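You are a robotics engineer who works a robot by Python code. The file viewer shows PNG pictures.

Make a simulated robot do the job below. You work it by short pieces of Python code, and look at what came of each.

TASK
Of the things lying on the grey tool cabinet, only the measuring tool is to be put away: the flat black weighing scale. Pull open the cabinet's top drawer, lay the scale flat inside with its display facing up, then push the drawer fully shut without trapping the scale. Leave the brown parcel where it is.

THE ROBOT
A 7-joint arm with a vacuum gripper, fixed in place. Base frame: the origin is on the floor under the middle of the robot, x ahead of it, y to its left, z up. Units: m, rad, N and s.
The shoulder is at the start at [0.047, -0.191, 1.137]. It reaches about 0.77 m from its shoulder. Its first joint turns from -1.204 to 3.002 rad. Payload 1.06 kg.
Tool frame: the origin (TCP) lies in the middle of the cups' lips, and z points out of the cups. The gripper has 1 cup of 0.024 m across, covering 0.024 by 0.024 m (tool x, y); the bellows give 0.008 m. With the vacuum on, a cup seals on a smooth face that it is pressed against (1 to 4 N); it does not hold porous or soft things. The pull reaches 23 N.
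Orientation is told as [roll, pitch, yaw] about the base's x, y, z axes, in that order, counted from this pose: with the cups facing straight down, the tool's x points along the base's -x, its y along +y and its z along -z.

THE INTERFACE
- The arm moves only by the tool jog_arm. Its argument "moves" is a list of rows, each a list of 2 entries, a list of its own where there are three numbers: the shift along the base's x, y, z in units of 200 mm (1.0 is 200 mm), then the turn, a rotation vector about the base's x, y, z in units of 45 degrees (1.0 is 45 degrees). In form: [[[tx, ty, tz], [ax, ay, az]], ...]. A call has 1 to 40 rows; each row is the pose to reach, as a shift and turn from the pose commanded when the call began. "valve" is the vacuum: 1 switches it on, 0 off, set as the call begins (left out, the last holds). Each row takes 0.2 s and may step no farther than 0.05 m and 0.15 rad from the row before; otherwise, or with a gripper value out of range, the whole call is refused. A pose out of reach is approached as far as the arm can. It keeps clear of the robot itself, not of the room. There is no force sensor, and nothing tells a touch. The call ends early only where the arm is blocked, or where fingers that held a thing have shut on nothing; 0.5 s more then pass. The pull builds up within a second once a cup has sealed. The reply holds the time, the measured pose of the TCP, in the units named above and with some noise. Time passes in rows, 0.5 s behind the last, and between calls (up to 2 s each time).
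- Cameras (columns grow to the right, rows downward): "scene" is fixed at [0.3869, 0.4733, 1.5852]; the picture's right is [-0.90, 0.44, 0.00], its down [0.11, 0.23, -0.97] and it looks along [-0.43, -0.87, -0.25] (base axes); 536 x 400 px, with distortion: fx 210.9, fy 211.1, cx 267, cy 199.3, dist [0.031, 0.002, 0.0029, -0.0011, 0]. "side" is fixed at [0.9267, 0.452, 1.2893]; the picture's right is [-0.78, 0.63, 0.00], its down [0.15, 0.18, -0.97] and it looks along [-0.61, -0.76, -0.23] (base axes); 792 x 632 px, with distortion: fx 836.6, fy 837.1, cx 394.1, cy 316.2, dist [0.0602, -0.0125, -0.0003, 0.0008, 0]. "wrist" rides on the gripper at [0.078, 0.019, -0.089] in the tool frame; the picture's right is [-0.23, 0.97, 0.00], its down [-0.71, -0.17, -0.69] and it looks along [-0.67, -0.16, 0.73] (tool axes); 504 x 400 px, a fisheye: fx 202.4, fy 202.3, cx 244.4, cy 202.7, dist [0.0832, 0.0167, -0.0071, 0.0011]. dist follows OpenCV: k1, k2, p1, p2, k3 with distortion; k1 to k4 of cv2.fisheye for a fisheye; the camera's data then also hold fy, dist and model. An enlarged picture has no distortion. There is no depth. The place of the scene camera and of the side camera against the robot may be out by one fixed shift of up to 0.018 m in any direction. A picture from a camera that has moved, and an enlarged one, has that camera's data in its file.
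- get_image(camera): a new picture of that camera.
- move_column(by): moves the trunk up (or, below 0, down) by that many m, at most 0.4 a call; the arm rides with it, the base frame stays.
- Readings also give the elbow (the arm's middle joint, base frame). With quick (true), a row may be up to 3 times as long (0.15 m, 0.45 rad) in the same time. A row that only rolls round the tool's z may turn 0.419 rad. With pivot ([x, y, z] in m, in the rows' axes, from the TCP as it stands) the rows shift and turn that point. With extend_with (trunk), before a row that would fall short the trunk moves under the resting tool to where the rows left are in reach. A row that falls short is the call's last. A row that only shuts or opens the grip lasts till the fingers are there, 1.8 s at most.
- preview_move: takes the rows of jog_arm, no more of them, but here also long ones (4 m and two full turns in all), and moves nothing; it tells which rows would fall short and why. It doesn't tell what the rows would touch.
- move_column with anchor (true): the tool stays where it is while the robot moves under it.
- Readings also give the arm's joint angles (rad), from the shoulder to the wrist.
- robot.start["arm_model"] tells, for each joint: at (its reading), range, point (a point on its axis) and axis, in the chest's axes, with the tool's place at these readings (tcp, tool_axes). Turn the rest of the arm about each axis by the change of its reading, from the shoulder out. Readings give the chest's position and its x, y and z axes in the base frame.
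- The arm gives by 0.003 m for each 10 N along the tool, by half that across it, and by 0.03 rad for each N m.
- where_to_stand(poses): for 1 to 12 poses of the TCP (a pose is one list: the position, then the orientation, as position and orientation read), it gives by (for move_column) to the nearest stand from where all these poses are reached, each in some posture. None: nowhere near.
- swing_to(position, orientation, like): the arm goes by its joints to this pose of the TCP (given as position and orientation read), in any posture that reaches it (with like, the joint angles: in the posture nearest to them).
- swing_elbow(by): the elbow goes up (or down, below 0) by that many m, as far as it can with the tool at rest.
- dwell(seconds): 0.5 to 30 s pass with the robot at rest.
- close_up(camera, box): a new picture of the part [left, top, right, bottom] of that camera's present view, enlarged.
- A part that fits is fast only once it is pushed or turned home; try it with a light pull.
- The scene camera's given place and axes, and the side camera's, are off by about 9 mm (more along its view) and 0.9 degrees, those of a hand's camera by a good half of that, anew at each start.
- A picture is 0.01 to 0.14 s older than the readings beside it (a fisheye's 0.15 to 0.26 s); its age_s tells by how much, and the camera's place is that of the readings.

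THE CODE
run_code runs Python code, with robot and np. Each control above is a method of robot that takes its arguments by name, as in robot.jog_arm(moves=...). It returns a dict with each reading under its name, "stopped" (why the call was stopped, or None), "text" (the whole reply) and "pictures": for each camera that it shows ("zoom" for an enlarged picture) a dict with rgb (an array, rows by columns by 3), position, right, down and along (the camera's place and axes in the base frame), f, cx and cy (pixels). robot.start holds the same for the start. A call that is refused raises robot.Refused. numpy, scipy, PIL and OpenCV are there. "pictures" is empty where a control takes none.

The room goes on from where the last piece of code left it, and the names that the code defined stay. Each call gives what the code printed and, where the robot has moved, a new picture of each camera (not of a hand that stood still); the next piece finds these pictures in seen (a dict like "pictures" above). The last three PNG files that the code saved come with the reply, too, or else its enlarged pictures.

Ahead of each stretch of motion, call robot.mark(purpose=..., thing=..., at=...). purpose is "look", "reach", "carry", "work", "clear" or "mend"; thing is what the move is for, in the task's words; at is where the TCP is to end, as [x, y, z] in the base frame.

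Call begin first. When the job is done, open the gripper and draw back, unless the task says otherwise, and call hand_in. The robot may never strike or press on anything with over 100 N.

Request:
begin()

```text
The code runs in /workdir/runs/start0.
t: 0.0
position: [0.2762, 0.0037, 1.2403]
orientation: [0.0, 0.001, -0.002]
joint angles: [2.475, 0.276, -1.241, 1.583, -1.0, 1.986, -1.621]
elbow: [0.2981, -0.2466, 1.294]
trunk travel left (down, up): [-0.427, 0.066]
chest position: [0.0279, 0.0002, 1.1439]
chest axes: [[0.9317, 0.0004, -0.3632], [-0.0004, 1.0, 0.0], [0.3632, 0.0001, 0.9317]]
at 0 s; pictures: scene, wrist, side
```

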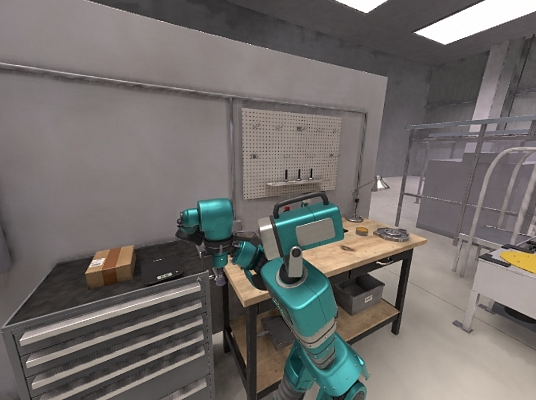

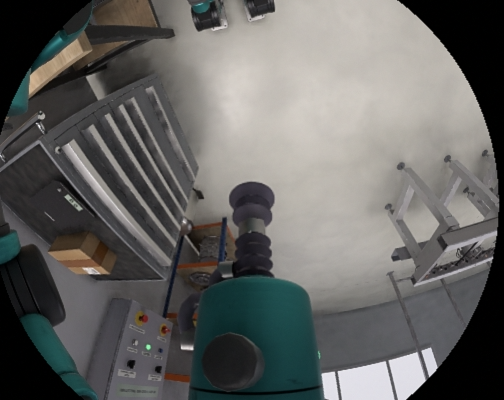

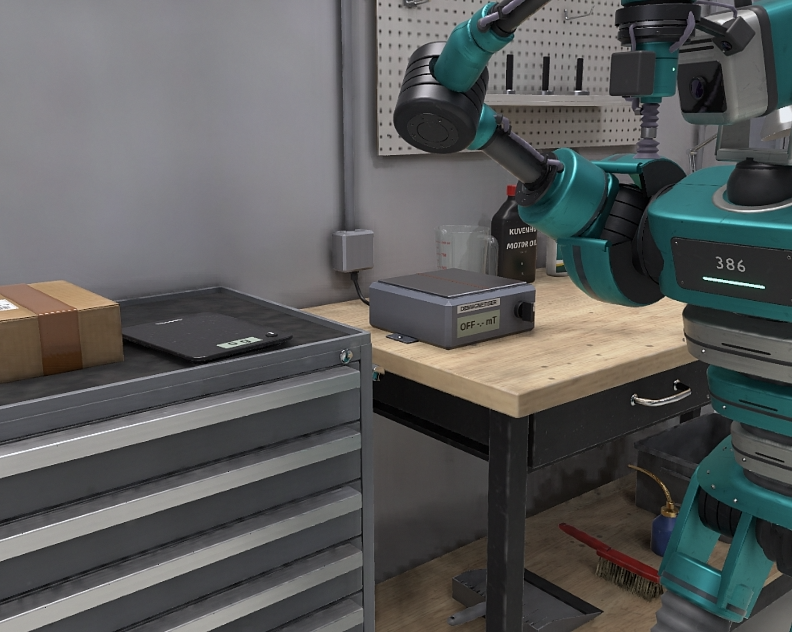

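```python
s=robot.start
for k,v in s.items():
    if k!='pictures': print(k,v)
for c,p in s['pictures'].items():
    print(c,{k:v for k,v in p.items() if k!='rgb'})
z1=robot.close_up(camera='scene',box=[0,220,240,400])
z2=robot.close_up(camera='side',box=[0,250,400,570])
z3=robot.close_up(camera='wrist',box=[0,70,230,300])
print({k:v for k,v in z3['pictures']['zoom'].items() if k!='rgb'})
```

```text
stopped None
text t: 0.0
position: [0.2762, 0.0037, 1.2403]
orientation: [0.0, 0.001, -0.002]
joint angles: [2.475, 0.276, -1.241, 1.583, -1.0, 1.986, -1.621]
elbow: [0.2981, -0.2466, 1.294]
trunk travel left (down, up): [-0.427, 0.066]
chest position: [0.0279, 0.0002, 1.1439]
chest axes: [[0.9317, 0.0004, -0.3632], [-0.0004, 1.0, 0.0], [0.3632, 0.0001, 0.9317]]
t 0.0
position [0.2762, 0.0037, 1.2403]
orientation [0.0, 0.001, -0.002]
joint angles [2.475, 0.276, -1.241, 1.583, -1.0, 1.986, -1.621]
elbow [0.2981, -0.2466, 1.294]
trunk travel left (down, up) [-0.427, 0.066]
chest position [0.0279, 0.0002, 1.1439]
chest axes [[0.9317, 0.0004, -0.3632], [-0.0004, 1.0, 0.0], [0.3632, 0.0001, 0.9317]]
arm_model {'at': [2.47435, 0.27524, -1.24163, 1.58284, -1.00077, 1.98531, -1.62089], 'range': [[-1.15192, 2.96706], [-0.40143, 2.56563], [-2.56563, 2.56563], [0.03491, 2.51327], [-2.86234, 2.86234], [-2.00713, 2.00713], [-3.00197, 3.00197]], 'point': [[0.02, -0.1244, 0.0], [0.02, -0.1914, 0.0], [0.0739, -0.216, 0.0684], [0.1969, -0.2472, 0.2395], [0.2049, -0.1733, 0.2964], [0.1303, 0.0028, 0.3493], [0.1503, 0.0028, 0.2981]], 'axis': [[0.0, -1.0, 0.0], [0.7855, 0.0, -0.6189], [0.5956, -0.2719, 0.7559], [-0.7977, -0.3111, 0.5166], [-0.1019, 0.9139, 0.393], [-0.9309, 0.0517, -0.3616], [0.3621, 0.0005, -0.9321]], 'slides': [False, False, False, False, False, False, False], 'tcp': [0.1966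, 0.0028, 0.1787], 'tool_axes': [[-0.9321, 0.0017, -0.3621], [0.0014, 1.0, 0.001], [0.3621, 0.0005, -0.9321]]}
scene {'position': array([0.3869, 0.4733, 1.5852]), 'right': array([-0.898 ,  0.4401,  0.    ]), 'down': array([ 0.1109,  0.2263, -0.9677]), 'along': array([-0.4259, -0.869 , -0.252 ]), 'f': 210.9, 'cx': 267.0, 'cy': 199.3, 'fy': 211.1, 'dist': array([ 0.031 ,  0.002 ,  0.0029, -0.0011,  0.    ]), 'model': 'radial', 'age_s': 0.034}
wrist {'position': array([0.198 , 0.0219, 1.3285]), 'right': array([ 2.366e-01,  9.716e-01, -6.000e-04]), 'down': array([ 0.7081, -0.172 ,  0.6849]), 'along': array([ 0.6653, -0.1625, -0.7287]), 'f': 202.4, 'cx': 244.4, 'cy': 202.7, 'fy': 202.3, 'dist': array([ 0.0832,  0.0167, -0.0071,  0.0011]), 'model': 'fisheye', 'age_s': 0.197}
side {'position': array([0.9267, 0.452 , 1.2893]), 'right': array([-0.7777,  0.6286,  0.    ]), 'down': array([ 0.1467,  0.1815, -0.9724]), 'along': array([-0.6113, -0.7562, -0.2334]), 'f': 836.6, 'cx': 394.1, 'cy': 316.2, 'fy': 837.1, 'dist': array([ 0.0602, -0.0125, -0.0003,  0.0008,  0.    ]), 'model': 'radial', 'age_s': 0.039}
{'position': array([0.198 , 0.0219, 1.3285]), 'right': array([ 2.366e-01,  9.716e-01, -6.000e-04]), 'down': array([ 0.7081, -0.172 ,  0.6849]), 'along': array([ 0.6653, -0.1625, -0.7287]), 'f': 117.5, 'cx': 251.8, 'cy': 251.8, 'age_s': 0.197}
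at 0 s; pictures: 002_zoom.png, 003_zoom.png, 004_zoom.png
```

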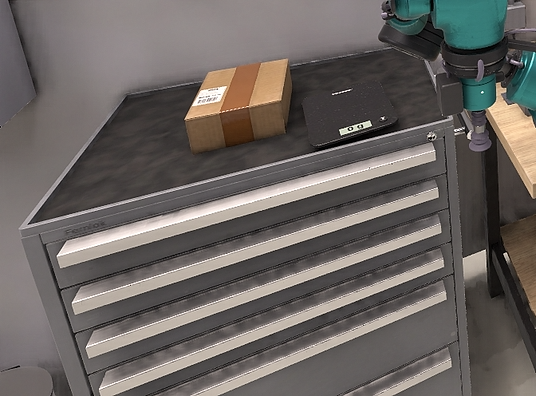

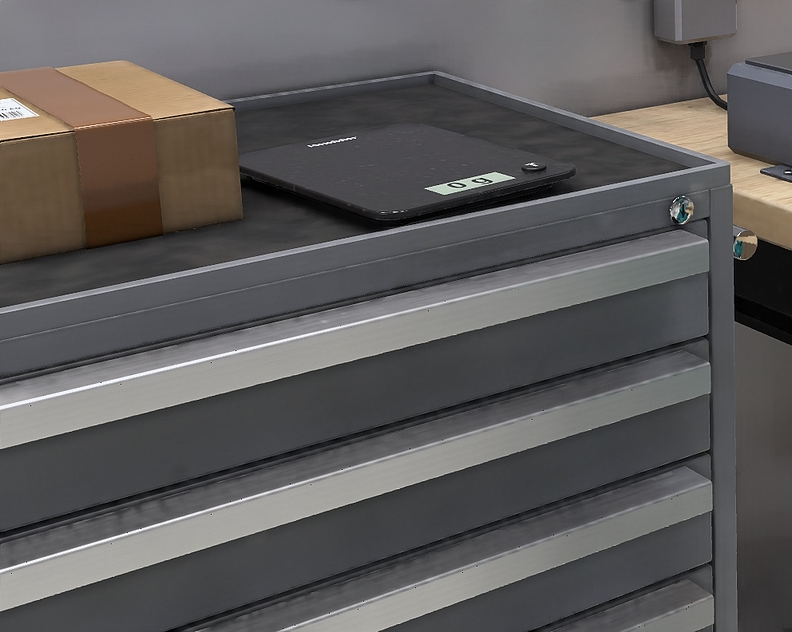

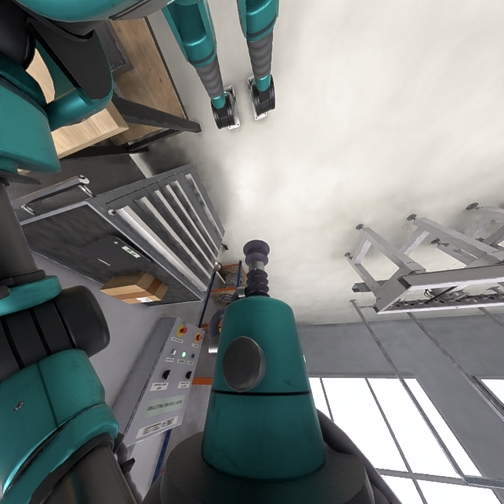

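```python
import cv2
from PIL import Image
def ray(p,u,v):
    fx=p['f'];fy=p.get('fy',fx)
    K=np.array([[fx,0,p['cx']],[0,fy,p['cy']],[0,0,1.]])
    pt=np.array([[[u,v]]],float)
    if p.get('model')=='fisheye':
        xd=(u-p['cx'])/fx;yd=(v-p['cy'])/fy;td=np.hypot(xd,yd);k=p['dist'];t=td
        for i in range(30):
            t=t-(t*(1+k[0]*t**2+k[1]*t**4+k[2]*t**6+k[3]*t**8)-td)/(1+3*k[0]*t**2+5*k[1]*t**4+7*k[2]*t**6+9*k[3]*t**8)
        c=np.array([np.sin(t)*xd/td,np.sin(t)*yd/td,np.cos(t)])
    else:
        x,y=cv2.undistortPoints(pt,K,np.array(p['dist'],float) if 'dist' in p else None)[0,0]
        c=np.array([x,y,1.])
    d=c[0]*np.array(p['right'])+c[1]*np.array(p['down'])+c[2]*np.array(p['along'])
    return np.array(p['position'],float),d/np.linalg.norm(d)
def proj(p,X):
    d=np.array(X,float)-np.array(p['position'])
    c=np.array([d@p['right'],d@p['down'],d@p['along']])
    fx=p['f'];fy=p.get('fy',fx)
    if p.get('model')=='fisheye':
        r=np.hypot(c[0],c[1]);t=np.arctan2(r,c[2]);k=p['dist']
        td=t*(1+k[0]*t**2+k[1]*t**4+k[2]*t**6+k[3]*t**8)
        return np.array([p['cx']+fx*td*c[0]/r,p['cy']+fy*td*c[1]/r])
    K=np.array([[fx,0,p['cx']],[0,fy,p['cy']],[0,0,1.]])
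    return cv2.projectPoints(c[None],np.zeros(3),np.zeros(3),K,np.array(p['dist'],float) if 'dist' in p else None)[0][0,0]
def tri(rays):
    A=np.zeros((3,3));b=np.zeros(3)
    for o,d in rays:
        M=np.eye(3)-np.outer(d,d);A+=M;b+=M@o
    X=np.linalg.solve(A,b)
    return X,[np.linalg.norm(np.cross(X-o,d)) for o,d in rays]
def zoom(c,box,name=None,scale=1):
    z=robot.close_up(camera=c,box=box)['pictures']['zoom']
    if name:
        im=Image.fromarray(z['rgb'].astype(np.uint8))
        if scale!=1: im=im.resize((int(im.width*scale),int(im.height*scale)),Image.LANCZOS)
        im.save(name)
    return z
np.set_printoptions(precision=4,suppress=True)
Z1=z1['pictures']['zoom'];Z2=z2['pictures']['zoom']
A=zoom('scene',[125,235,225,310],'a.png',2)
B=zoom('side',[260,300,400,412],'b.png')
C=zoom('wrist',[20,120,120,220],'c.png',2)
for z in (Z1,Z2,A,B,C): print({k:v for k,v in z.items() if k!='rgb'},z['rgb'].shape)
```

```text
{'position': array([0.3869, 0.4733, 1.5852]), 'right': array([-0.898 ,  0.4401,  0.    ]), 'down': array([ 0.1109,  0.2263, -0.9677]), 'along': array([-0.4259, -0.869 , -0.252 ]), 'f': 477.6, 'cx': 584.2, 'cy': -42.8, 'age_s': 0.034} (396, 536, 3)
{'position': array([0.9267, 0.452 , 1.2893]), 'right': array([-0.7777,  0.6286,  0.    ]), 'down': array([ 0.1467,  0.1815, -0.9724]), 'along': array([-0.6113, -0.7562, -0.2334]), 'f': 1660.8, 'cx': 776.6, 'cy': 131.2, 'age_s': 0.039} (632, 792, 3)
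{'position': array([0.3869, 0.4733, 1.5852]), 'right': array([-0.898 ,  0.4401,  0.    ]), 'down': array([ 0.1109,  0.2263, -0.9677]), 'along': array([-0.4259, -0.869 , -0.252 ]), 'f': 1124.3, 'cx': 750.0, 'cy': -185.7, 'age_s': 0.034} (396, 536, 3)
{'position': array([0.9267, 0.452 , 1.2893]), 'right': array([-0.7777,  0.6286,  0.    ]), 'down': array([ 0.1467,  0.1815, -0.9724]), 'along': array([-0.6113, -0.7562, -0.2334]), 'f': 4731.8, 'cx': 758.0, 'cy': 91.2, 'age_s': 0.039} (632, 792, 3)
{'position': array([0.198 , 0.0219, 1.3285]), 'right': array([ 0.2366,  0.9716, -0.0006]), 'down': array([ 0.7081, -0.172 ,  0.6849]), 'along': array([ 0.6653, -0.1625, -0.7287]), 'f': 493.1, 'cx': 839.0, 'cy': 376.1, 'age_s': 0.197} (504, 504, 3)
at 0 s; pictures: a.png, b.png, c.png
```

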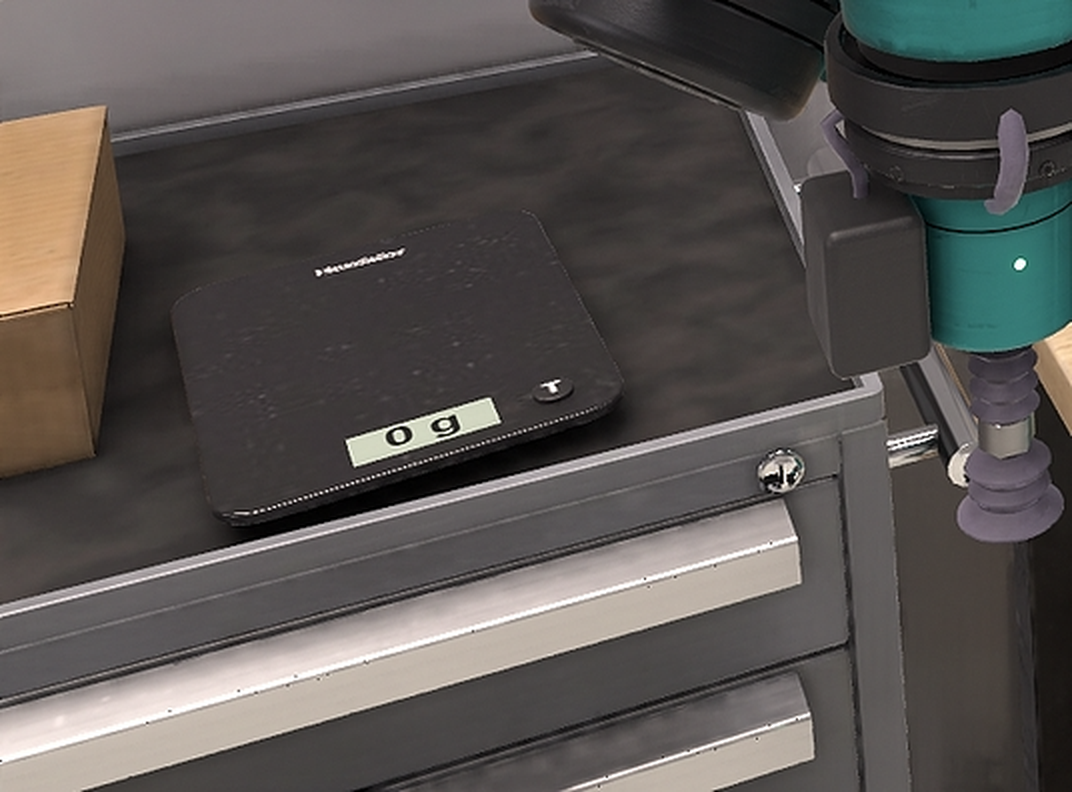

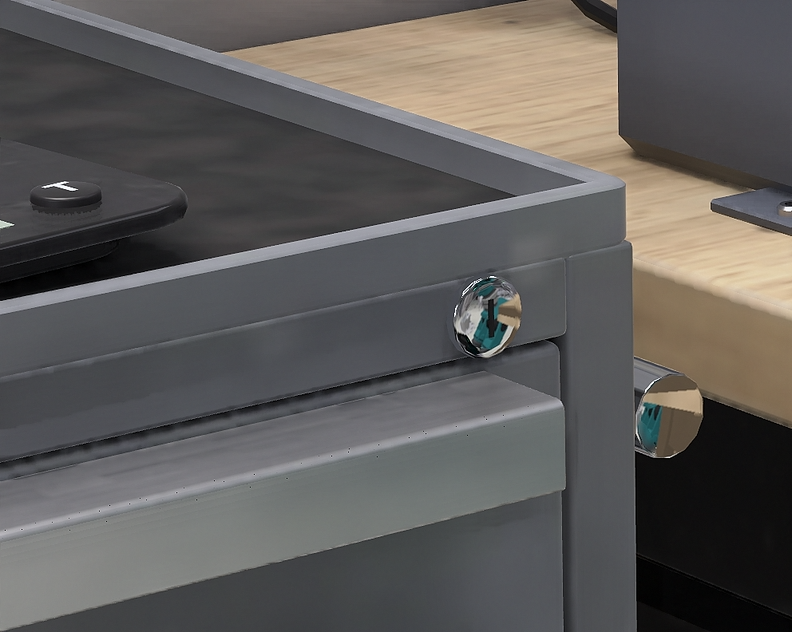

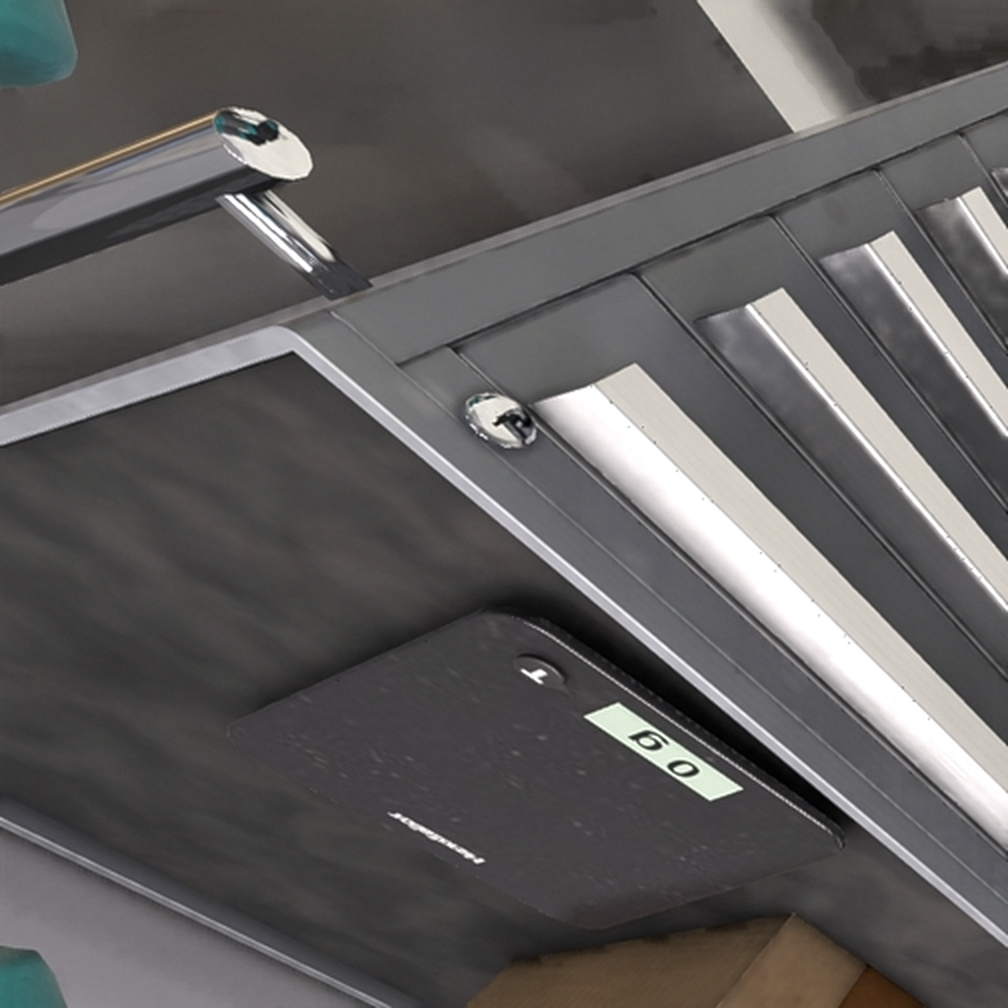

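```python
def h(u,v,s=2): return ((u+.5)/s-.5,(v+.5)/s-.5)
obs={
'lock':[('scene',A,h(780,471)),('side',B,(491,317)),('wrist',C,h(505,421))],
'T':[('scene',A,h(551,385)),('side',B,(62,187)),('wrist',C,h(535,673))],
'hbot':[('scene',A,h(801,583)),('side',B,(566,488)),('wrist',C,h(637,363))],
'htop':[('scene',A,h(797,536)),('side',B,(563,402)),('wrist',C,h(594,384))],
'hroot':[('scene',A,h(783,499)),('side',B,(484,371)),('wrist',C,h(533,402))],
'dbot':[('scene',A,h(848,644)),('side',Z2,(709,335)),('wrist',C,h(637,274))],
'rimin':[('scene',A,h(860,389)),('side',B,(594,181)),('wrist',C,h(294,350))],
'dispFL':[('scene',A,h(353,467)),('side',Z2,(444,194.5)),('wrist',C,h(743,791))],
'dispFR':[('scene',A,h(500,424)),('side',Z2,(516,178)),('wrist',C,h(616,703))],
'dispBR':[('scene',A,h(491,397)),('side',Z2,(495,172)),('wrist',C,h(584,717))],
'dispBL':[('scene',A,h(346,438)),('side',Z2,(424,188)),('wrist',C,h(712,801))],
}
for k,o in obs.items():
    print(k,*tri([ray(p,*uv) for _,p,uv in o]))
D=zoom('scene',[0,300,80,380],'a.png',2)
E=zoom('side',[600,80,700,180],'b.png')
F=zoom('wrist',[80,200,200,320],'c.png',2)
```

```text
lock [ 0.2698 -0.4718  0.9566] [np.float64(0.01829036464967399), np.float64(0.004713183550721324), np.float64(0.015153041304689962)]
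T [ 0.3577 -0.5315  0.9917] [np.float64(0.019481349456766543), np.float64(0.0063178284334219), np.float64(0.015160524420899765)]
hbot [ 0.2689 -0.4413  0.919 ] [np.float64(0.017924256138273406), np.float64(0.004659813518493023), np.float64(0.01516514895676307)]
htop [ 0.2686 -0.4427  0.941 ] [np.float64(0.01790182331758165), np.float64(0.004552560808402265), np.float64(0.015264026606307842)]
hroot [ 0.2693 -0.4743  0.9408] [np.float64(0.01836840032620435), np.float64(0.004966310595603313), np.float64(0.01587806745796524)]
dbot [ 0.246  -0.4728  0.8568] [np.float64(0.018871681196230037), np.float64(0.0043331600089790276), np.float64(0.01615477148186309)]
rimin [ 0.2295 -0.4815  0.9829] [np.float64(0.01930593774165972), np.float64(0.004460828389406887), np.float64(0.016452659172634342)]
dispFL [ 0.4398 -0.5082  0.9896] [np.float64(0.01873423526953345), np.float64(0.0070405995359649545), np.float64(0.013819852053594463)]
dispFR [ 0.3805 -0.5155  0.9892] [np.float64(0.01928754588236157), np.float64(0.006605451342611306), np.float64(0.014699671774225813)]
dispBR [ 0.3835 -0.5386  0.9893] [np.float64(0.01882313049239108), np.float64(0.006429948025963614), np.float64(0.014394681145023673)]
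dispBL [ 0.4425 -0.5311  0.9897] [np.float64(0.01879796092858194), np.float64(0.006985217444131441), np.float64(0.01401193451916398)]
at 0 s; pictures: a.png, b.png, c.png
```

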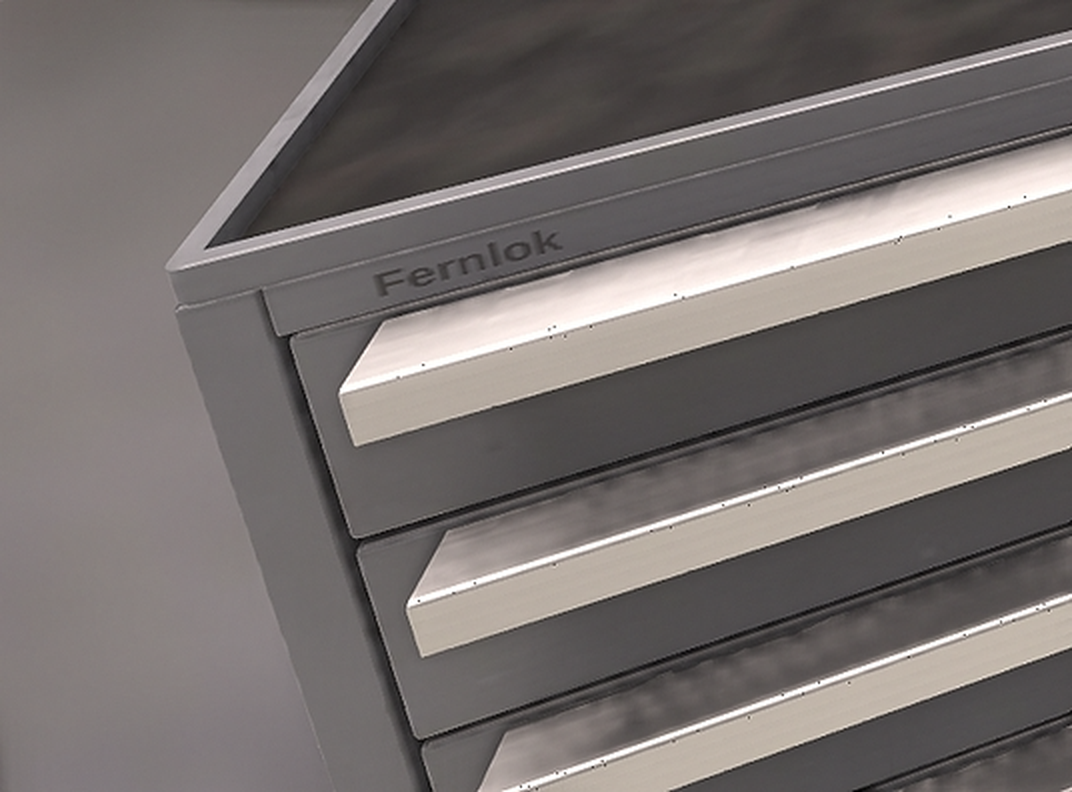

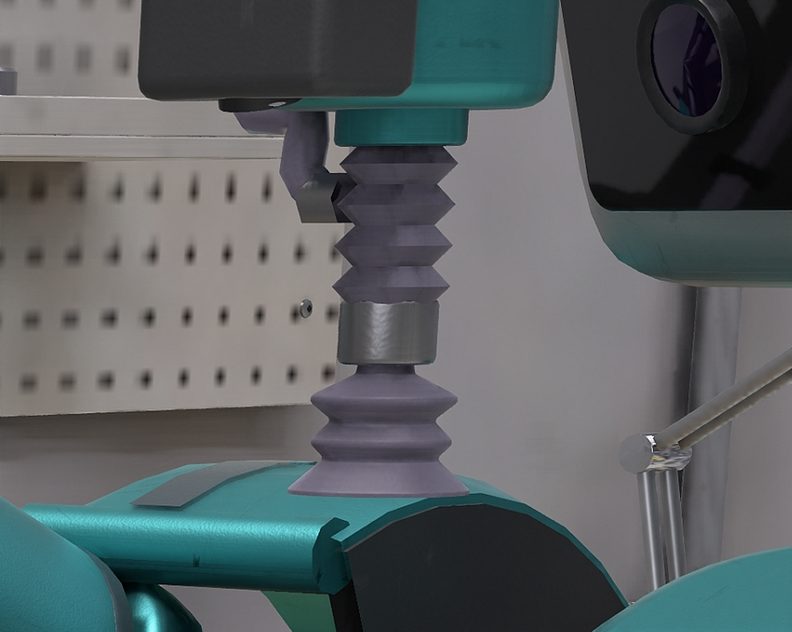

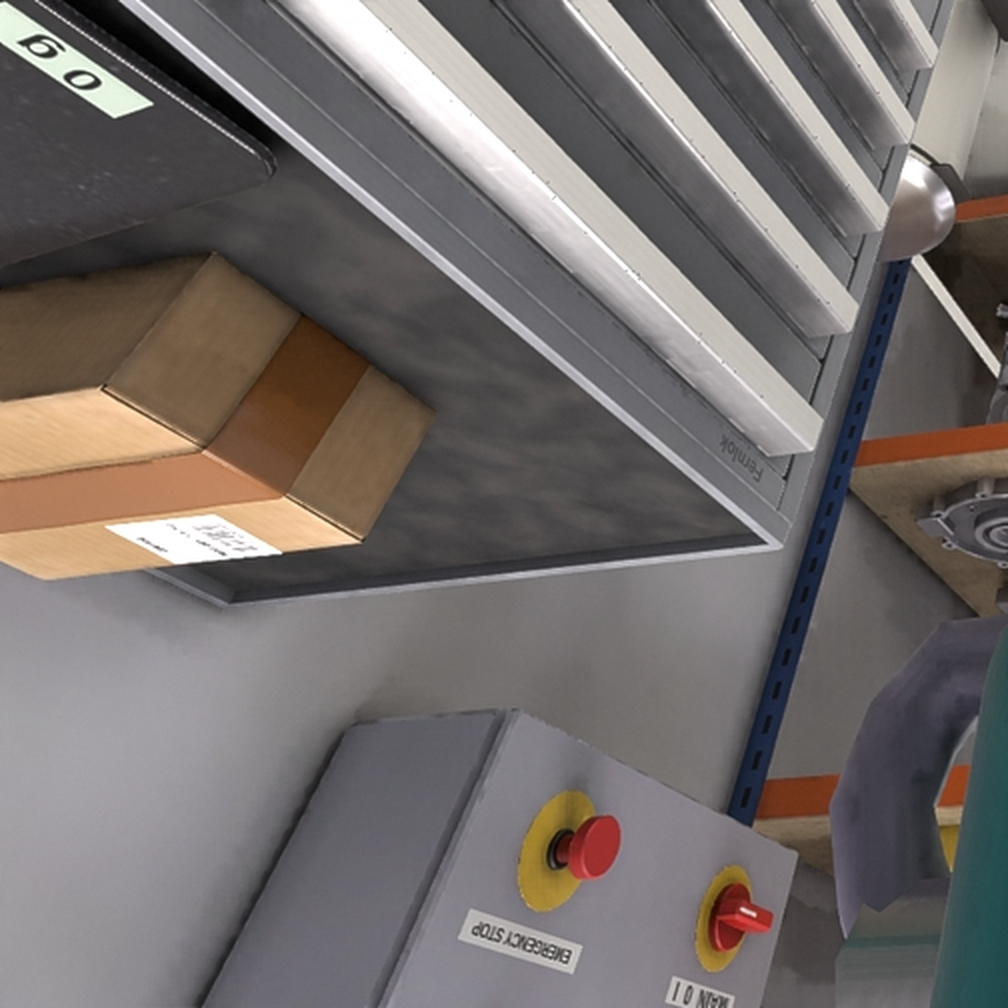

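```python
G=zoom('scene',[200,255,270,320],'a.png',2)
H=zoom('wrist',[215,170,290,245],'b.png',2)
I=zoom('side',[470,370,570,470],'c.png',1)
```

```text
at 0 s; pictures: a.png, b.png, c.png
```

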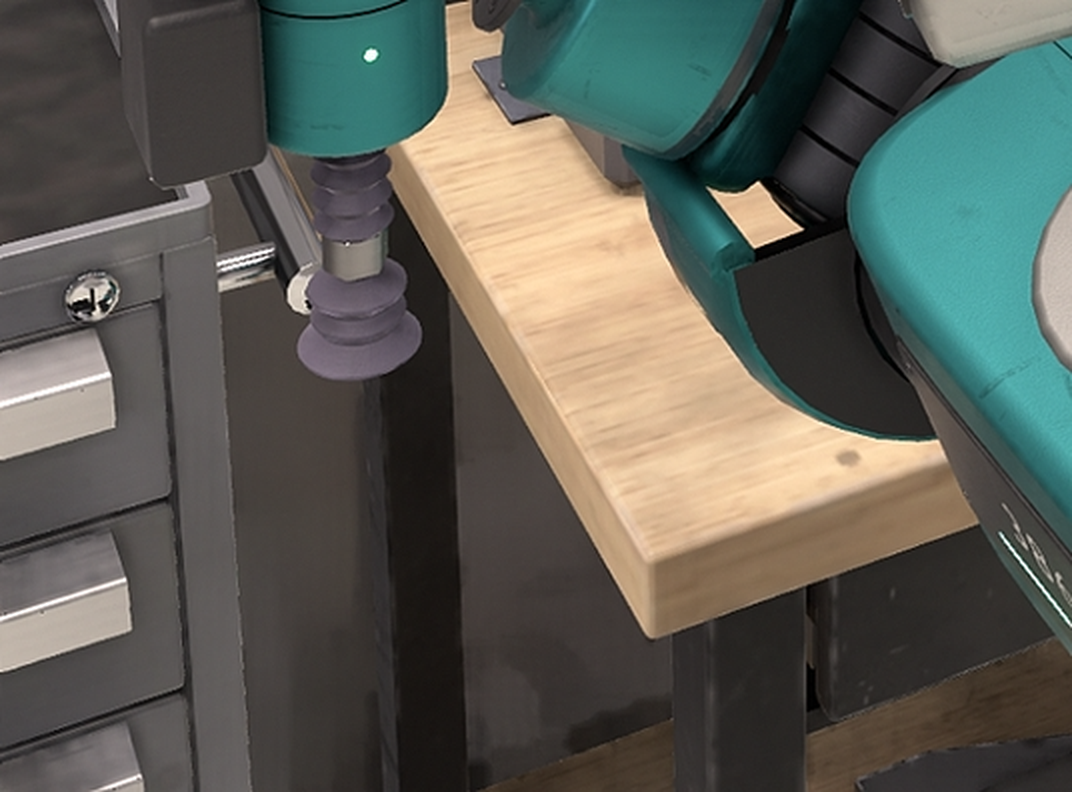

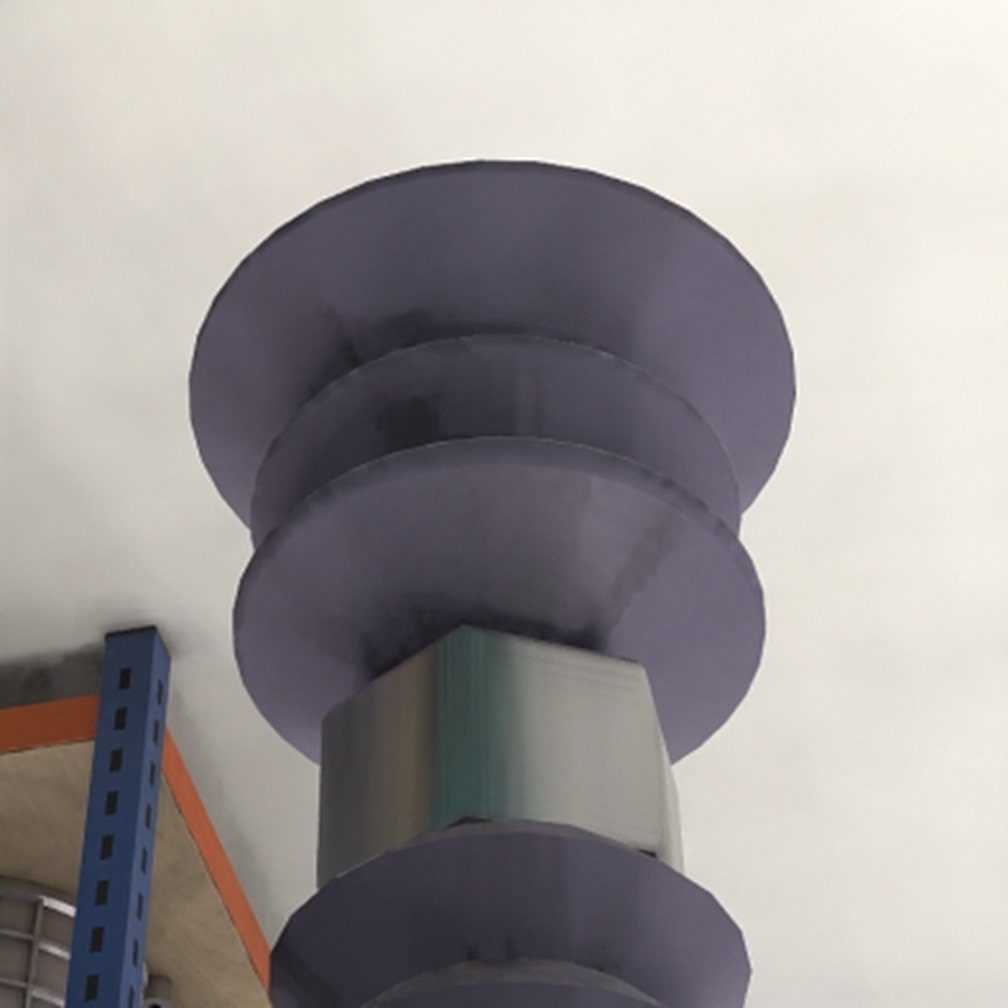

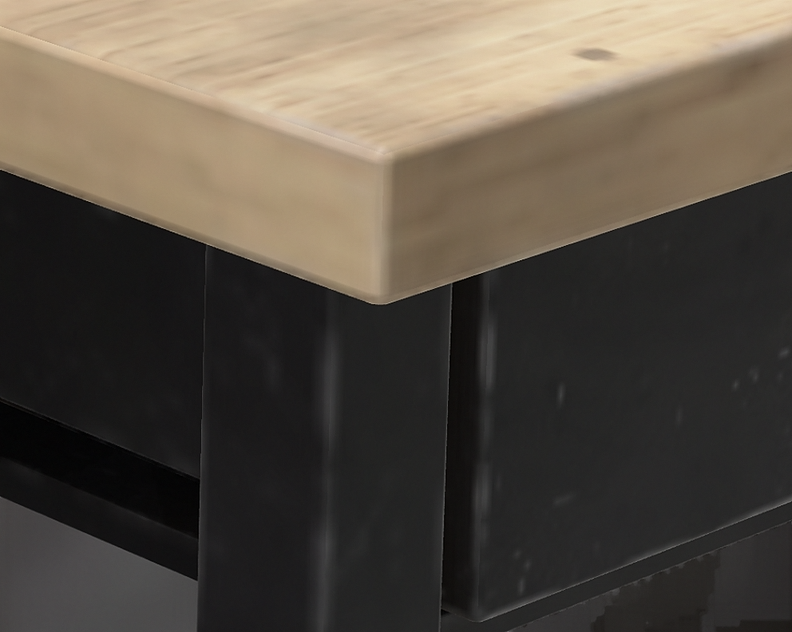

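```python
J=zoom('scene',[235,145,325,210],'a.png',2)
K_=zoom('side',[365,0,605,190],'b.png',1)
L=zoom('scene',[70,238,160,305],'c.png',2)
```

```text
at 0 s; pictures: a.png, b.png, c.png
```

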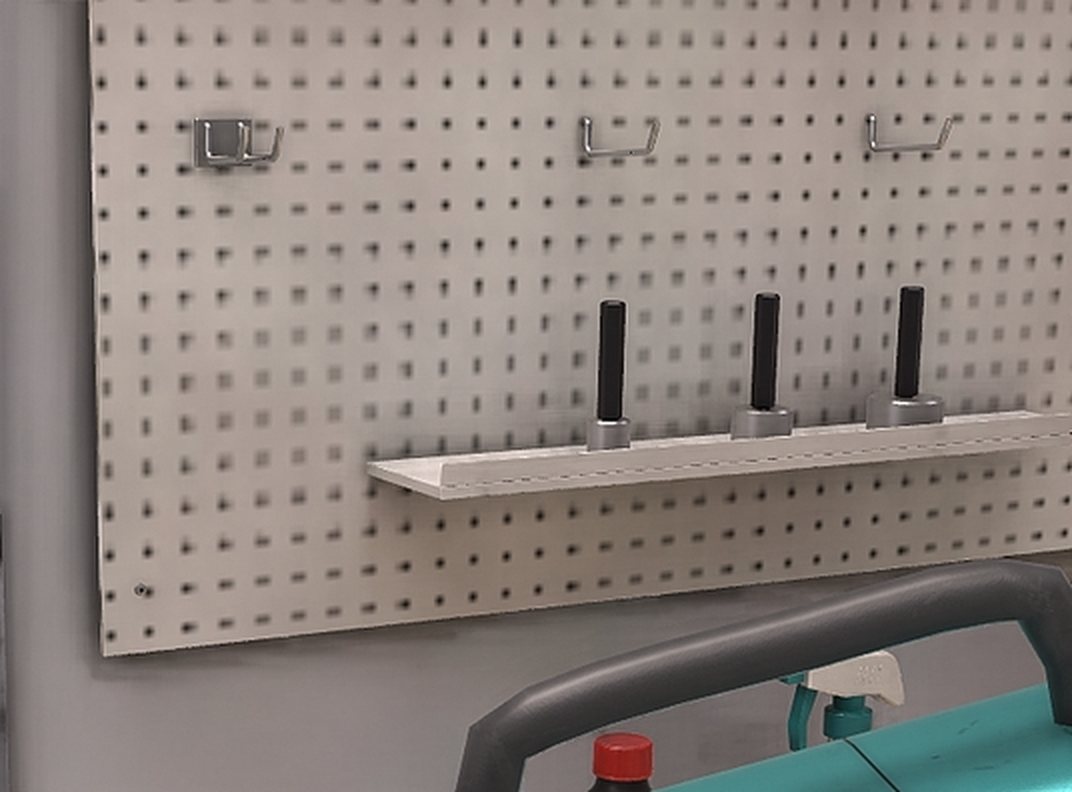

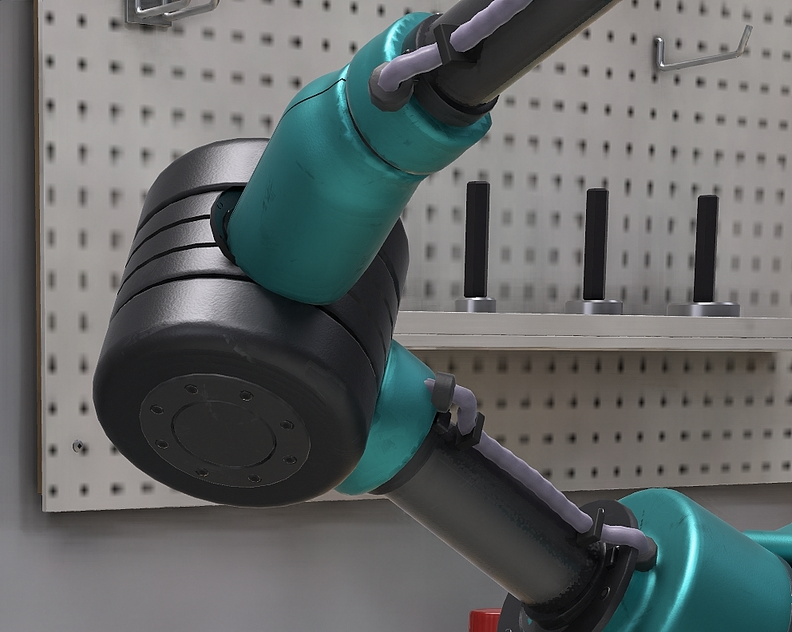

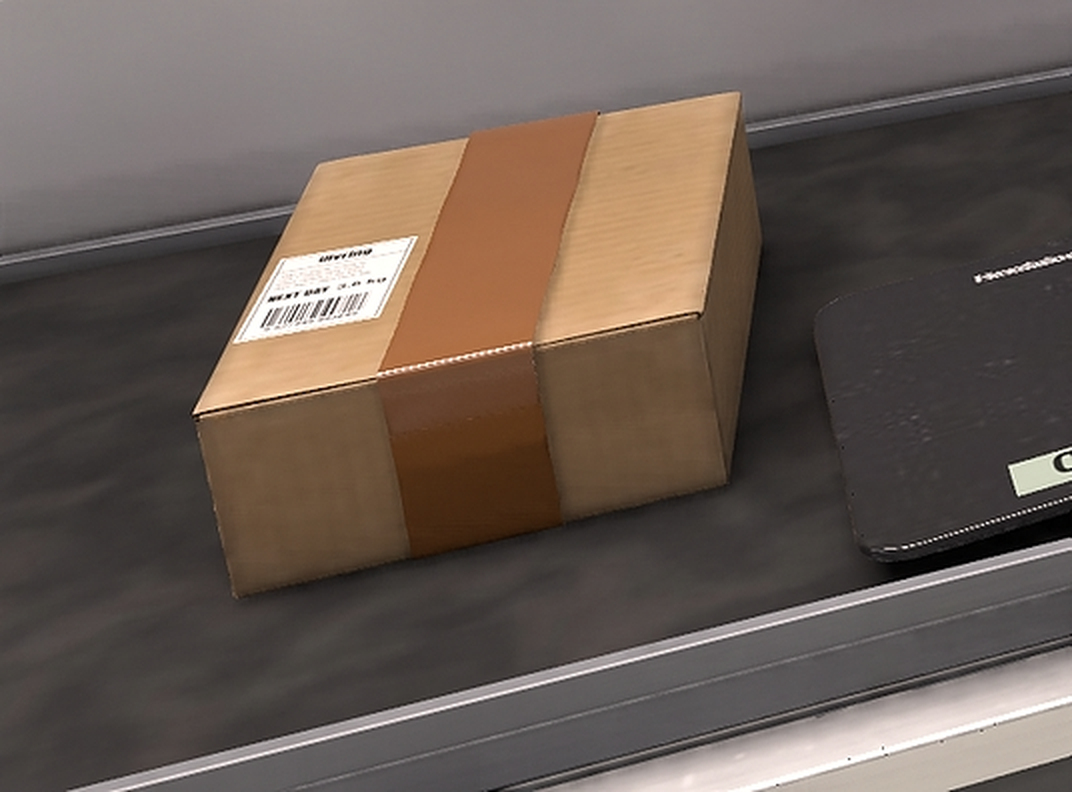

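```python
from scipy.spatial.transform import Rotation as Rot
from scipy.optimize import least_squares
obs.update({
'benchb':[('scene',G,h(653,638)),('side',I,(382,303))],
'knot':[('scene',G,h(848,457)),('side',I,(594,54))],
'screw':[('scene',J,h(141,590)),('side',K_,(79,446))],
'pegc':[('scene',J,h(104,656)),('side',K_,(43,512))],
'rod1':[('scene',J,h(613,302)),('side',K_,(478,182))],
'rod3':[('scene',J,h(912,288)),('side',K_,(708,196))],
'hook':[('scene',J,h(657,121)),('side',K_,(749,26))],
'parFRb':[('scene',L,h(728,483)),('side',Z2,(243,219)),('wrist',F,h(216,252))],
'parFRt':[('scene',L,h(699,313)),('side',Z2,(233,108.5)),('wrist',F,h(103,387))],
'parFLb':[('scene',L,h(234,598)),('wrist',F,h(437,413))],
'parFLt':[('scene',L,h(194,416)),('wrist',F,h(361,541))],
'parBRt':[('scene',L,h(739,93)),('side',Z2,(126,60))],
'tapeb':[('scene',L,h(564,523)),('side',Z2,(163,234)),('wrist',F,h(302,314))],
'riminL':[('scene',D,h(205,248)),('wrist',F,h(766,543))],
'hbotL':[('scene',D,h(355,447)),('wrist',F,h(822,418))],
'htopL':[('scene',D,h(340,393)),('wrist',F,h(812,449))],
'hrootL':[('scene',D,h(384,321)),('wrist',F,h(769,456))],
'cup0':[('scene',G,h(359.5,343)),('side',E,(378.5,493))],
})
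R0=np.diag([-1.,1,-1])
def Rof(o): return Rot.from_euler('xyz',o).as_matrix()@R0
def oof(R): return Rot.from_matrix(R@R0.T).as_euler('xyz')
known={'cup0':np.array(s['position'])}
cams=['scene','side','wrist']
def corr(p,c,x):
    i=cams.index(c);t=x[6*i:6*i+3];r=x[6*i+3:6*i+6]
    M=np.array([p['right'],p['down'],p['along']]).T
    U,_,V=np.linalg.svd(M);M=U@V
    M2=M@Rot.from_rotvec(r).as_matrix()
    q=dict(p);q['position']=np.array(p['position'])+M@t;q['right'],q['down'],q['along']=M2.T
    return q
lip=[h(189,392),h(796,385),h(495,159),h(248,525),h(742,515),h(300,214),h(700,218),h(209,303),h(773,298)]
samez=[('rimin','riminL'),('hbot','hbotL'),('htop','htopL'),('hroot','hrootL'),('dispFL','dispFR'),('dispFL','dispBL'),('parFRt','parBRt'),('parFRt','parFLt'),('parFRb','parFLb')]
def BA(verbose=True):
    names=list(obs)
    X0=np.array([known[k] if k in known else tri([ray(p,*uv) for _,p,uv in obs[k]])[0] for k in names])
    def res(x):
        P=dict(zip(names,x[18:].reshape(-1,3)));r=[];cache={}
        for k in names:
            for c,p,uv in obs[k]:
                if id(p) not in cache: cache[id(p)]=corr(p,c,x)
                q=cache[id(p)]
                d=P[k]-q['position'];zc=d@q['along']
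                pr=np.array([q['cx']+q['f']*(d@q['right'])/zc,q['cy']+q['f']*(d@q['down'])/zc]) if 'dist' not in q else proj(q,P[k])
                sig=np.hypot(0.7,q['f']*0.0005/abs(zc))
                r+=list((pr-uv)/sig)
            if k in known: r+=list((P[k]-known[k])/0.0007)
        for a,b in samez: r.append((P[a][2]-P[b][2])/0.0007)
        q=corr(H,'wrist',x);Rt=Rof(s['orientation']);c0=np.array(s['position'])
        for uv in lip:
            o,d=ray(q,*uv);t=((c0-o)@Rt[:,2])/(d@Rt[:,2]);r.append((np.linalg.norm(o+t*d-c0)-x_lip)/0.0004)
        r+=list(x[0:3]/0.012)+list(x[3:6]/0.01)+list(x[6:9]/0.012)+list(x[9:12]/0.01)+list(x[12:15]/0.0035)+list(x[15:18]/0.006)
        return np.array(r)
    sol=least_squares(res,np.r_[np.zeros(18),X0.ravel()],loss='soft_l1',f_scale=2,x_scale=0.01)
    cov=np.linalg.inv(sol.jac.T@sol.jac);sd=np.sqrt(np.diag(cov))
    P=dict(zip(names,sol.x[18:].reshape(-1,3)))
    if verbose:
        print('cost',sol.cost,len(sol.fun),np.abs(sol.fun).max());print(sol.x[:18].reshape(3,6))
        for i,k in enumerate(names): print(k,P[k],sd[18+3*i:21+3*i])
    return sol.x[:18],P
x_lip=0.012
cx_,P=BA()
# lip radius as the fixed cameras see it
for p,c,a,b in((E,'side',(288,491),(469,492)),):
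    q=corr(p,c,cx_);print([np.linalg.norm(np.cross(known['cup0']-ray(q,*u)[0],ray(q,*u)[1])) for u in (a,b)])
```

```text
cost 229.25332014306156 183 102.12491043655534
[[-0.0022  0.0091  0.0163 -0.0014  0.018  -0.0021]
 [-0.0018  0.0047  0.0044 -0.0057  0.0033  0.0024]
 [-0.0036 -0.0011  0.0141 -0.0054  0.0056 -0.003 ]]
lock [ 0.2666 -0.4674  0.9492] [0.0026 0.0071 0.0046]
T [ 0.3532 -0.525   0.9851] [0.0031 0.0078 0.0042]
hbot [ 0.2657 -0.4381  0.9117] [0.0025 0.0067 0.005 ]
htop [ 0.2656 -0.4389  0.9337] [0.0025 0.0067 0.0047]
hroot [ 0.2663 -0.4701  0.9339] [0.0027 0.0072 0.0048]
dbot [ 0.2428 -0.4704  0.8489] [0.0028 0.0075 0.0059]
rimin [ 0.2259 -0.4784  0.9745] [0.0027 0.0073 0.0043]
dispFL [ 0.434  -0.5022  0.9833] [0.0035 0.0074 0.0041]
dispFR [ 0.3757 -0.5092  0.983 ] [0.0031 0.0075 0.0041]
dispBR [ 0.3786 -0.5319  0.9828] [0.0032 0.008  0.0042]
dispBL [ 0.4366 -0.5244  0.9834] [0.0036 0.0078 0.0041]
benchb [ 0.1071 -0.2887  0.8713] [0.0028 0.0051 0.0054]
knot [ 0.0222 -0.3035  0.907 ] [0.0038 0.0056 0.0052]
screw [-0.1502 -0.8898  1.2335] [0.0087 0.0166 0.0039]
pegc [-0.1288 -0.8979  1.1944] [0.0084 0.0166 0.0041]
rod1 [-0.4416 -0.8418  1.3946] [0.0145 0.0186 0.0038]
rod3 [-0.6654 -0.8362  1.3933] [0.0203 0.0214 0.004 ]
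hook [-0.2255 -0.4621  1.443 ] [0.009  0.0098 0.003 ]
parFRb [ 0.5362 -0.5883  0.9664] [0.0047 0.009  0.0045]
parFRt [ 0.5362 -0.5899  1.0406] [0.0047 0.0088 0.0037]
parFLb [ 0.691  -0.5895  0.9663] [0.0065 0.0094 0.0045]
parFLt [ 0.6911 -0.592   1.0406] [0.0065 0.0092 0.0038]
parBRt [ 0.5366 -0.7963  1.0408] [0.0055 0.0122 0.004 ]
tapeb [ 0.5895 -0.587   0.9668] [0.0053 0.009  0.0044]
riminL [ 0.8735 -0.4821  0.9743] [0.0088 0.0086 0.0044]
hbotL [ 0.8331 -0.439   0.9115] [0.0082 0.0079 0.005 ]
htopL [ 0.8327 -0.4395  0.9336] [0.0082 0.0079 0.0047]
hrootL [ 0.8329 -0.4715  0.9342] [0.0083 0.0084 0.0048]
cup0 [0.276  0.0037 1.2404] [0.0007 0.0007 0.0007]
[np.float64(0.012523603104208933), np.float64(0.011742006321142064)]
at 0 s; pictures: none, as the robot has not moved
```

```python
obs.pop('hook')
samez+= [('rod1','rod3')]
cx_,P=BA()
print(H['f'])
for p,c,a,b in ((E,'side',(288,491),(469,492)),(G,'scene',h(297,347),h(422,339))):
    q=corr(p,c,cx_);print([np.linalg.norm(np.cross(known['cup0']-ray(q,*u)[0],ray(q,*u)[1])) for u in (a,b)])
```

```text
cost 22.76987522860265 180 3.7989139143944697
[[-0.0032  0.0072  0.0103 -0.0001  0.0202 -0.0032]
 [-0.0006  0.0052 -0.0001 -0.0064  0.      0.0033]
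 [-0.0033 -0.0009  0.0133 -0.004   0.0032 -0.0034]]
lock [ 0.2656 -0.4738  0.9461] [0.0026 0.0067 0.0043]
T [ 0.3531 -0.5317  0.9825] [0.003  0.0073 0.004 ]
hbot [ 0.2647 -0.4442  0.9081] [0.0025 0.0063 0.0047]
htop [ 0.2646 -0.4449  0.9303] [0.0025 0.0063 0.0045]
hroot [ 0.2653 -0.4765  0.9306] [0.0026 0.0068 0.0045]
dbot [ 0.2414 -0.4772  0.8445] [0.0027 0.0071 0.0056]
rimin [ 0.2244 -0.4851  0.9715] [0.0027 0.0069 0.0041]
dispFL [ 0.4347 -0.5083  0.9809] [0.0034 0.007  0.0039]
dispFR [ 0.3758 -0.5155  0.9805] [0.0031 0.0071 0.004 ]
dispBR [ 0.3788 -0.5386  0.9803] [0.0032 0.0075 0.004 ]
dispBL [ 0.4374 -0.5307  0.981 ] [0.0035 0.0073 0.0039]
benchb [ 0.1041 -0.2938  0.867 ] [0.0027 0.0048 0.0051]
knot [ 0.0179 -0.3095  0.9026] [0.0036 0.0053 0.0048]
screw [-0.1596 -0.908   1.2324] [0.0083 0.0158 0.0038]
pegc [-0.1378 -0.9161  1.1927] [0.0081 0.0158 0.004 ]
rod1 [-0.4592 -0.8637  1.3954] [0.0137 0.0179 0.0038]
rod3 [-0.6923 -0.863   1.3948] [0.0194 0.0208 0.0039]
parFRb [ 0.5379 -0.5954  0.9637] [0.0045 0.0084 0.0043]
parFRt [ 0.5379 -0.5969  1.0387] [0.0045 0.0082 0.0037]
parFLb [ 0.6941 -0.5965  0.9636] [0.0062 0.0087 0.0044]
parFLt [ 0.6943 -0.5989  1.0386] [0.0061 0.0085 0.0037]
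parBRt [ 0.5382 -0.8066  1.0388] [0.0053 0.0114 0.0039]
tapeb [ 0.5917 -0.594   0.9642] [0.005  0.0084 0.0043]
riminL [ 0.8785 -0.4882  0.9712] [0.0082 0.0079 0.0042]
hbotL [ 0.8377 -0.4447  0.9079] [0.0077 0.0073 0.0048]
htopL [ 0.8373 -0.4452  0.9302] [0.0076 0.0073 0.0045]
hrootL [ 0.8375 -0.4776  0.9308] [0.0077 0.0077 0.0046]
cup0 [0.2763 0.0036 1.2402] [0.0007 0.0007 0.0007]
1328.7
[np.float64(0.012464092870240114), np.float64(0.011886350071147316)]
[np.float64(0.012293819809610189), np.float64(0.012389981728796084)]
at 0 s; pictures: none, as the robot has not moved
```

```python
def onplane(p,c,uv,ax,val):
    o,d=ray(corr(p,c,cx_),*uv);return o+d*(val-o[ax])/d[ax]
# top-down rectified views
def ortho(p,c,z,xr,yr,res=0.0005):
    q=corr(p,c,cx_)
    xs=np.arange(xr[1],xr[0],-res);ys=np.arange(yr[0],yr[1],res)
    X,Y=np.meshgrid(xs,ys);d=np.stack([X,Y,np.full_like(X,z)],-1)-q['position']
    u=q['cx']+q['f']*(d@q['right'])/(d@q['along']);v=q['cy']+q['f']*(d@q['down'])/(d@q['along'])
    return cv2.remap(p['rgb'].astype(np.uint8),u.astype(np.float32),v.astype(np.float32),cv2.INTER_CUBIC)
S2=zoom('side',[110,280,310,400])
ims=[ortho(p,c,0.9805,(0.3,0.55),(-0.76,-0.46)) for p,c in ((A,'scene'),(S2,'side'),(C,'wrist'))]
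im=np.hstack(ims).astype(float);Image.fromarray(np.clip((im-20)*3,0,255).astype(np.uint8)).save('a.png')
def rows_to(poses,p0,Rc):
    return [[list((np.array(p)-p0)/0.2),list(Rot.from_matrix(R@Rc.T).as_rotvec()/(np.pi/4))] for p,R in poses]
p0=np.array(s['position']);Rc=Rof(s['orientation'])
def Rside(roll):
    # tool z = -y ; roll 0: tool x (camera side) = -x
    return Rot.from_rotvec([0,roll,0]).as_matrix()@Rot.from_rotvec([-np.pi/2,0,0]).as_matrix()@R0
for roll in (0,np.pi/4,np.pi/2,-np.pi/4):
    R=Rside(roll);print(roll,R[:,0],R[:,2],oof(R))
    for x in (0.42,0.5,0.55):
        r=robot.preview_move(moves=rows_to([((x,-0.40,0.875),R),((x,-0.48,0.875),R),((x,-0.19,0.875),R)],p0,Rc))
        print(x,r['text'])
```

```text
0 [-1.  0.  0.] [ 0. -1. -0.] [-1.5708  0.      0.    ]
0.42 would fall short: row 3 (row 3: joint 3, 6 at its end (1 is at the shoulder); short by 0.171 m and 0.0 rad; another posture of the arm reaches the last pose; with extend_with the robot looks for a place from which the rows are in reach)
0.5 would fall short: row 3 (row 3: joint 3, 6 at its end (1 is at the shoulder); short by 0.033 m and 0.0 rad; another posture of the arm reaches the last pose; with extend_with the robot looks for a place from which the rows are in reach)
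0.55 would fall short: row 3 (row 3: joint 5 at its end (1 is at the shoulder); short by 0.036 m and 0.0 rad; the last pose is in reach with the trunk moved by -0.1 m; with extend_with the robot looks for a place from which the rows are in reach)
0.7853981633974483 [-0.7071  0.      0.7071] [-0. -1. -0.] [-1.5708  0.7854  0.    ]
0.42 would fall short: row 3 (row 3: joint 3, 6 at its end (1 is at the shoulder); short by 0.171 m and 0.0 rad; another posture of the arm reaches the last pose; with extend_with the robot looks for a place from which the rows are in reach)
0.5 would fall short: row 1, 2, 3 (row 1: joint 3, 7 at its end (1 is at the shoulder); short by 0.045 m and 0.14 rad; another posture of the arm reaches the last pose; with extend_with the robot looks for a place from which the rows are in reach)
0.55 would fall short: row 1, 2, 3 (row 1: joint 3, 7 at its end (1 is at the shoulder); short by 0.118 m and 0.332 rad; the last pose is in reach with the trunk moved by -0.1 m; with extend_with the robot looks for a place from which the rows are in reach)
solution.py:74: UserWarning: Gimbal lock detected. Setting third angle to zero since it is not possible to uniquely determine all angles.
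1.5707963267948966 [-0.  0.  1.] [-0. -1. -0.] [-1.5708  1.5708  0.    ]
0.42 would fall short: row 1, 2, 3 (row 1: joint 6, 7 at its end (1 is at the shoulder); short by 0.222 m and 0.838 rad; another posture of the arm reaches the last pose; with extend_with the robot looks for a place from which the rows are in reach)
0.5 would fall short: row 1, 2, 3 (row 1: joint 6, 7 at its end (1 is at the shoulder); short by 0.282 m and 0.995 rad; another posture of the arm reaches the last pose; with extend_with the robot looks for a place from which the rows are in reach)
0.55 would fall short: row 1, 2, 3 (row 1: joint 6, 7 at its end (1 is at the shoulder); short by 0.316 m and 1.082 rad; another posture of the arm reaches the last pose; with extend_with the robot looks for a place from which the rows are in reach)
-0.7853981633974483 [-0.7071  0.     -0.7071] [ 0. -1. -0.] [-1.5708 -0.7854 -0.    ]
0.42 would fall short: row 3 (row 3: joint 3, 6 at its end (1 is at the shoulder); short by 0.171 m and 0.0 rad; another posture of the arm reaches the last pose; with extend_with the robot looks for a place from which the rows are in reach)
0.5 would fall short: row 3 (row 3: joint 3, 6 at its end (1 is at the shoulder); short by 0.033 m and 0.0 rad; another posture of the arm reaches the last pose; with extend_with the robot looks for a place from which the rows are in reach)
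0.55 would fall short: row 3 (row 3: joint 5 at its end (1 is at the shoulder); short by 0.036 m and 0.0 rad; another posture of the arm reaches the last pose; with extend_with the robot looks for a place from which the rows are in reach)
at 0 s; pictures: scene, wrist, side, a.png
```

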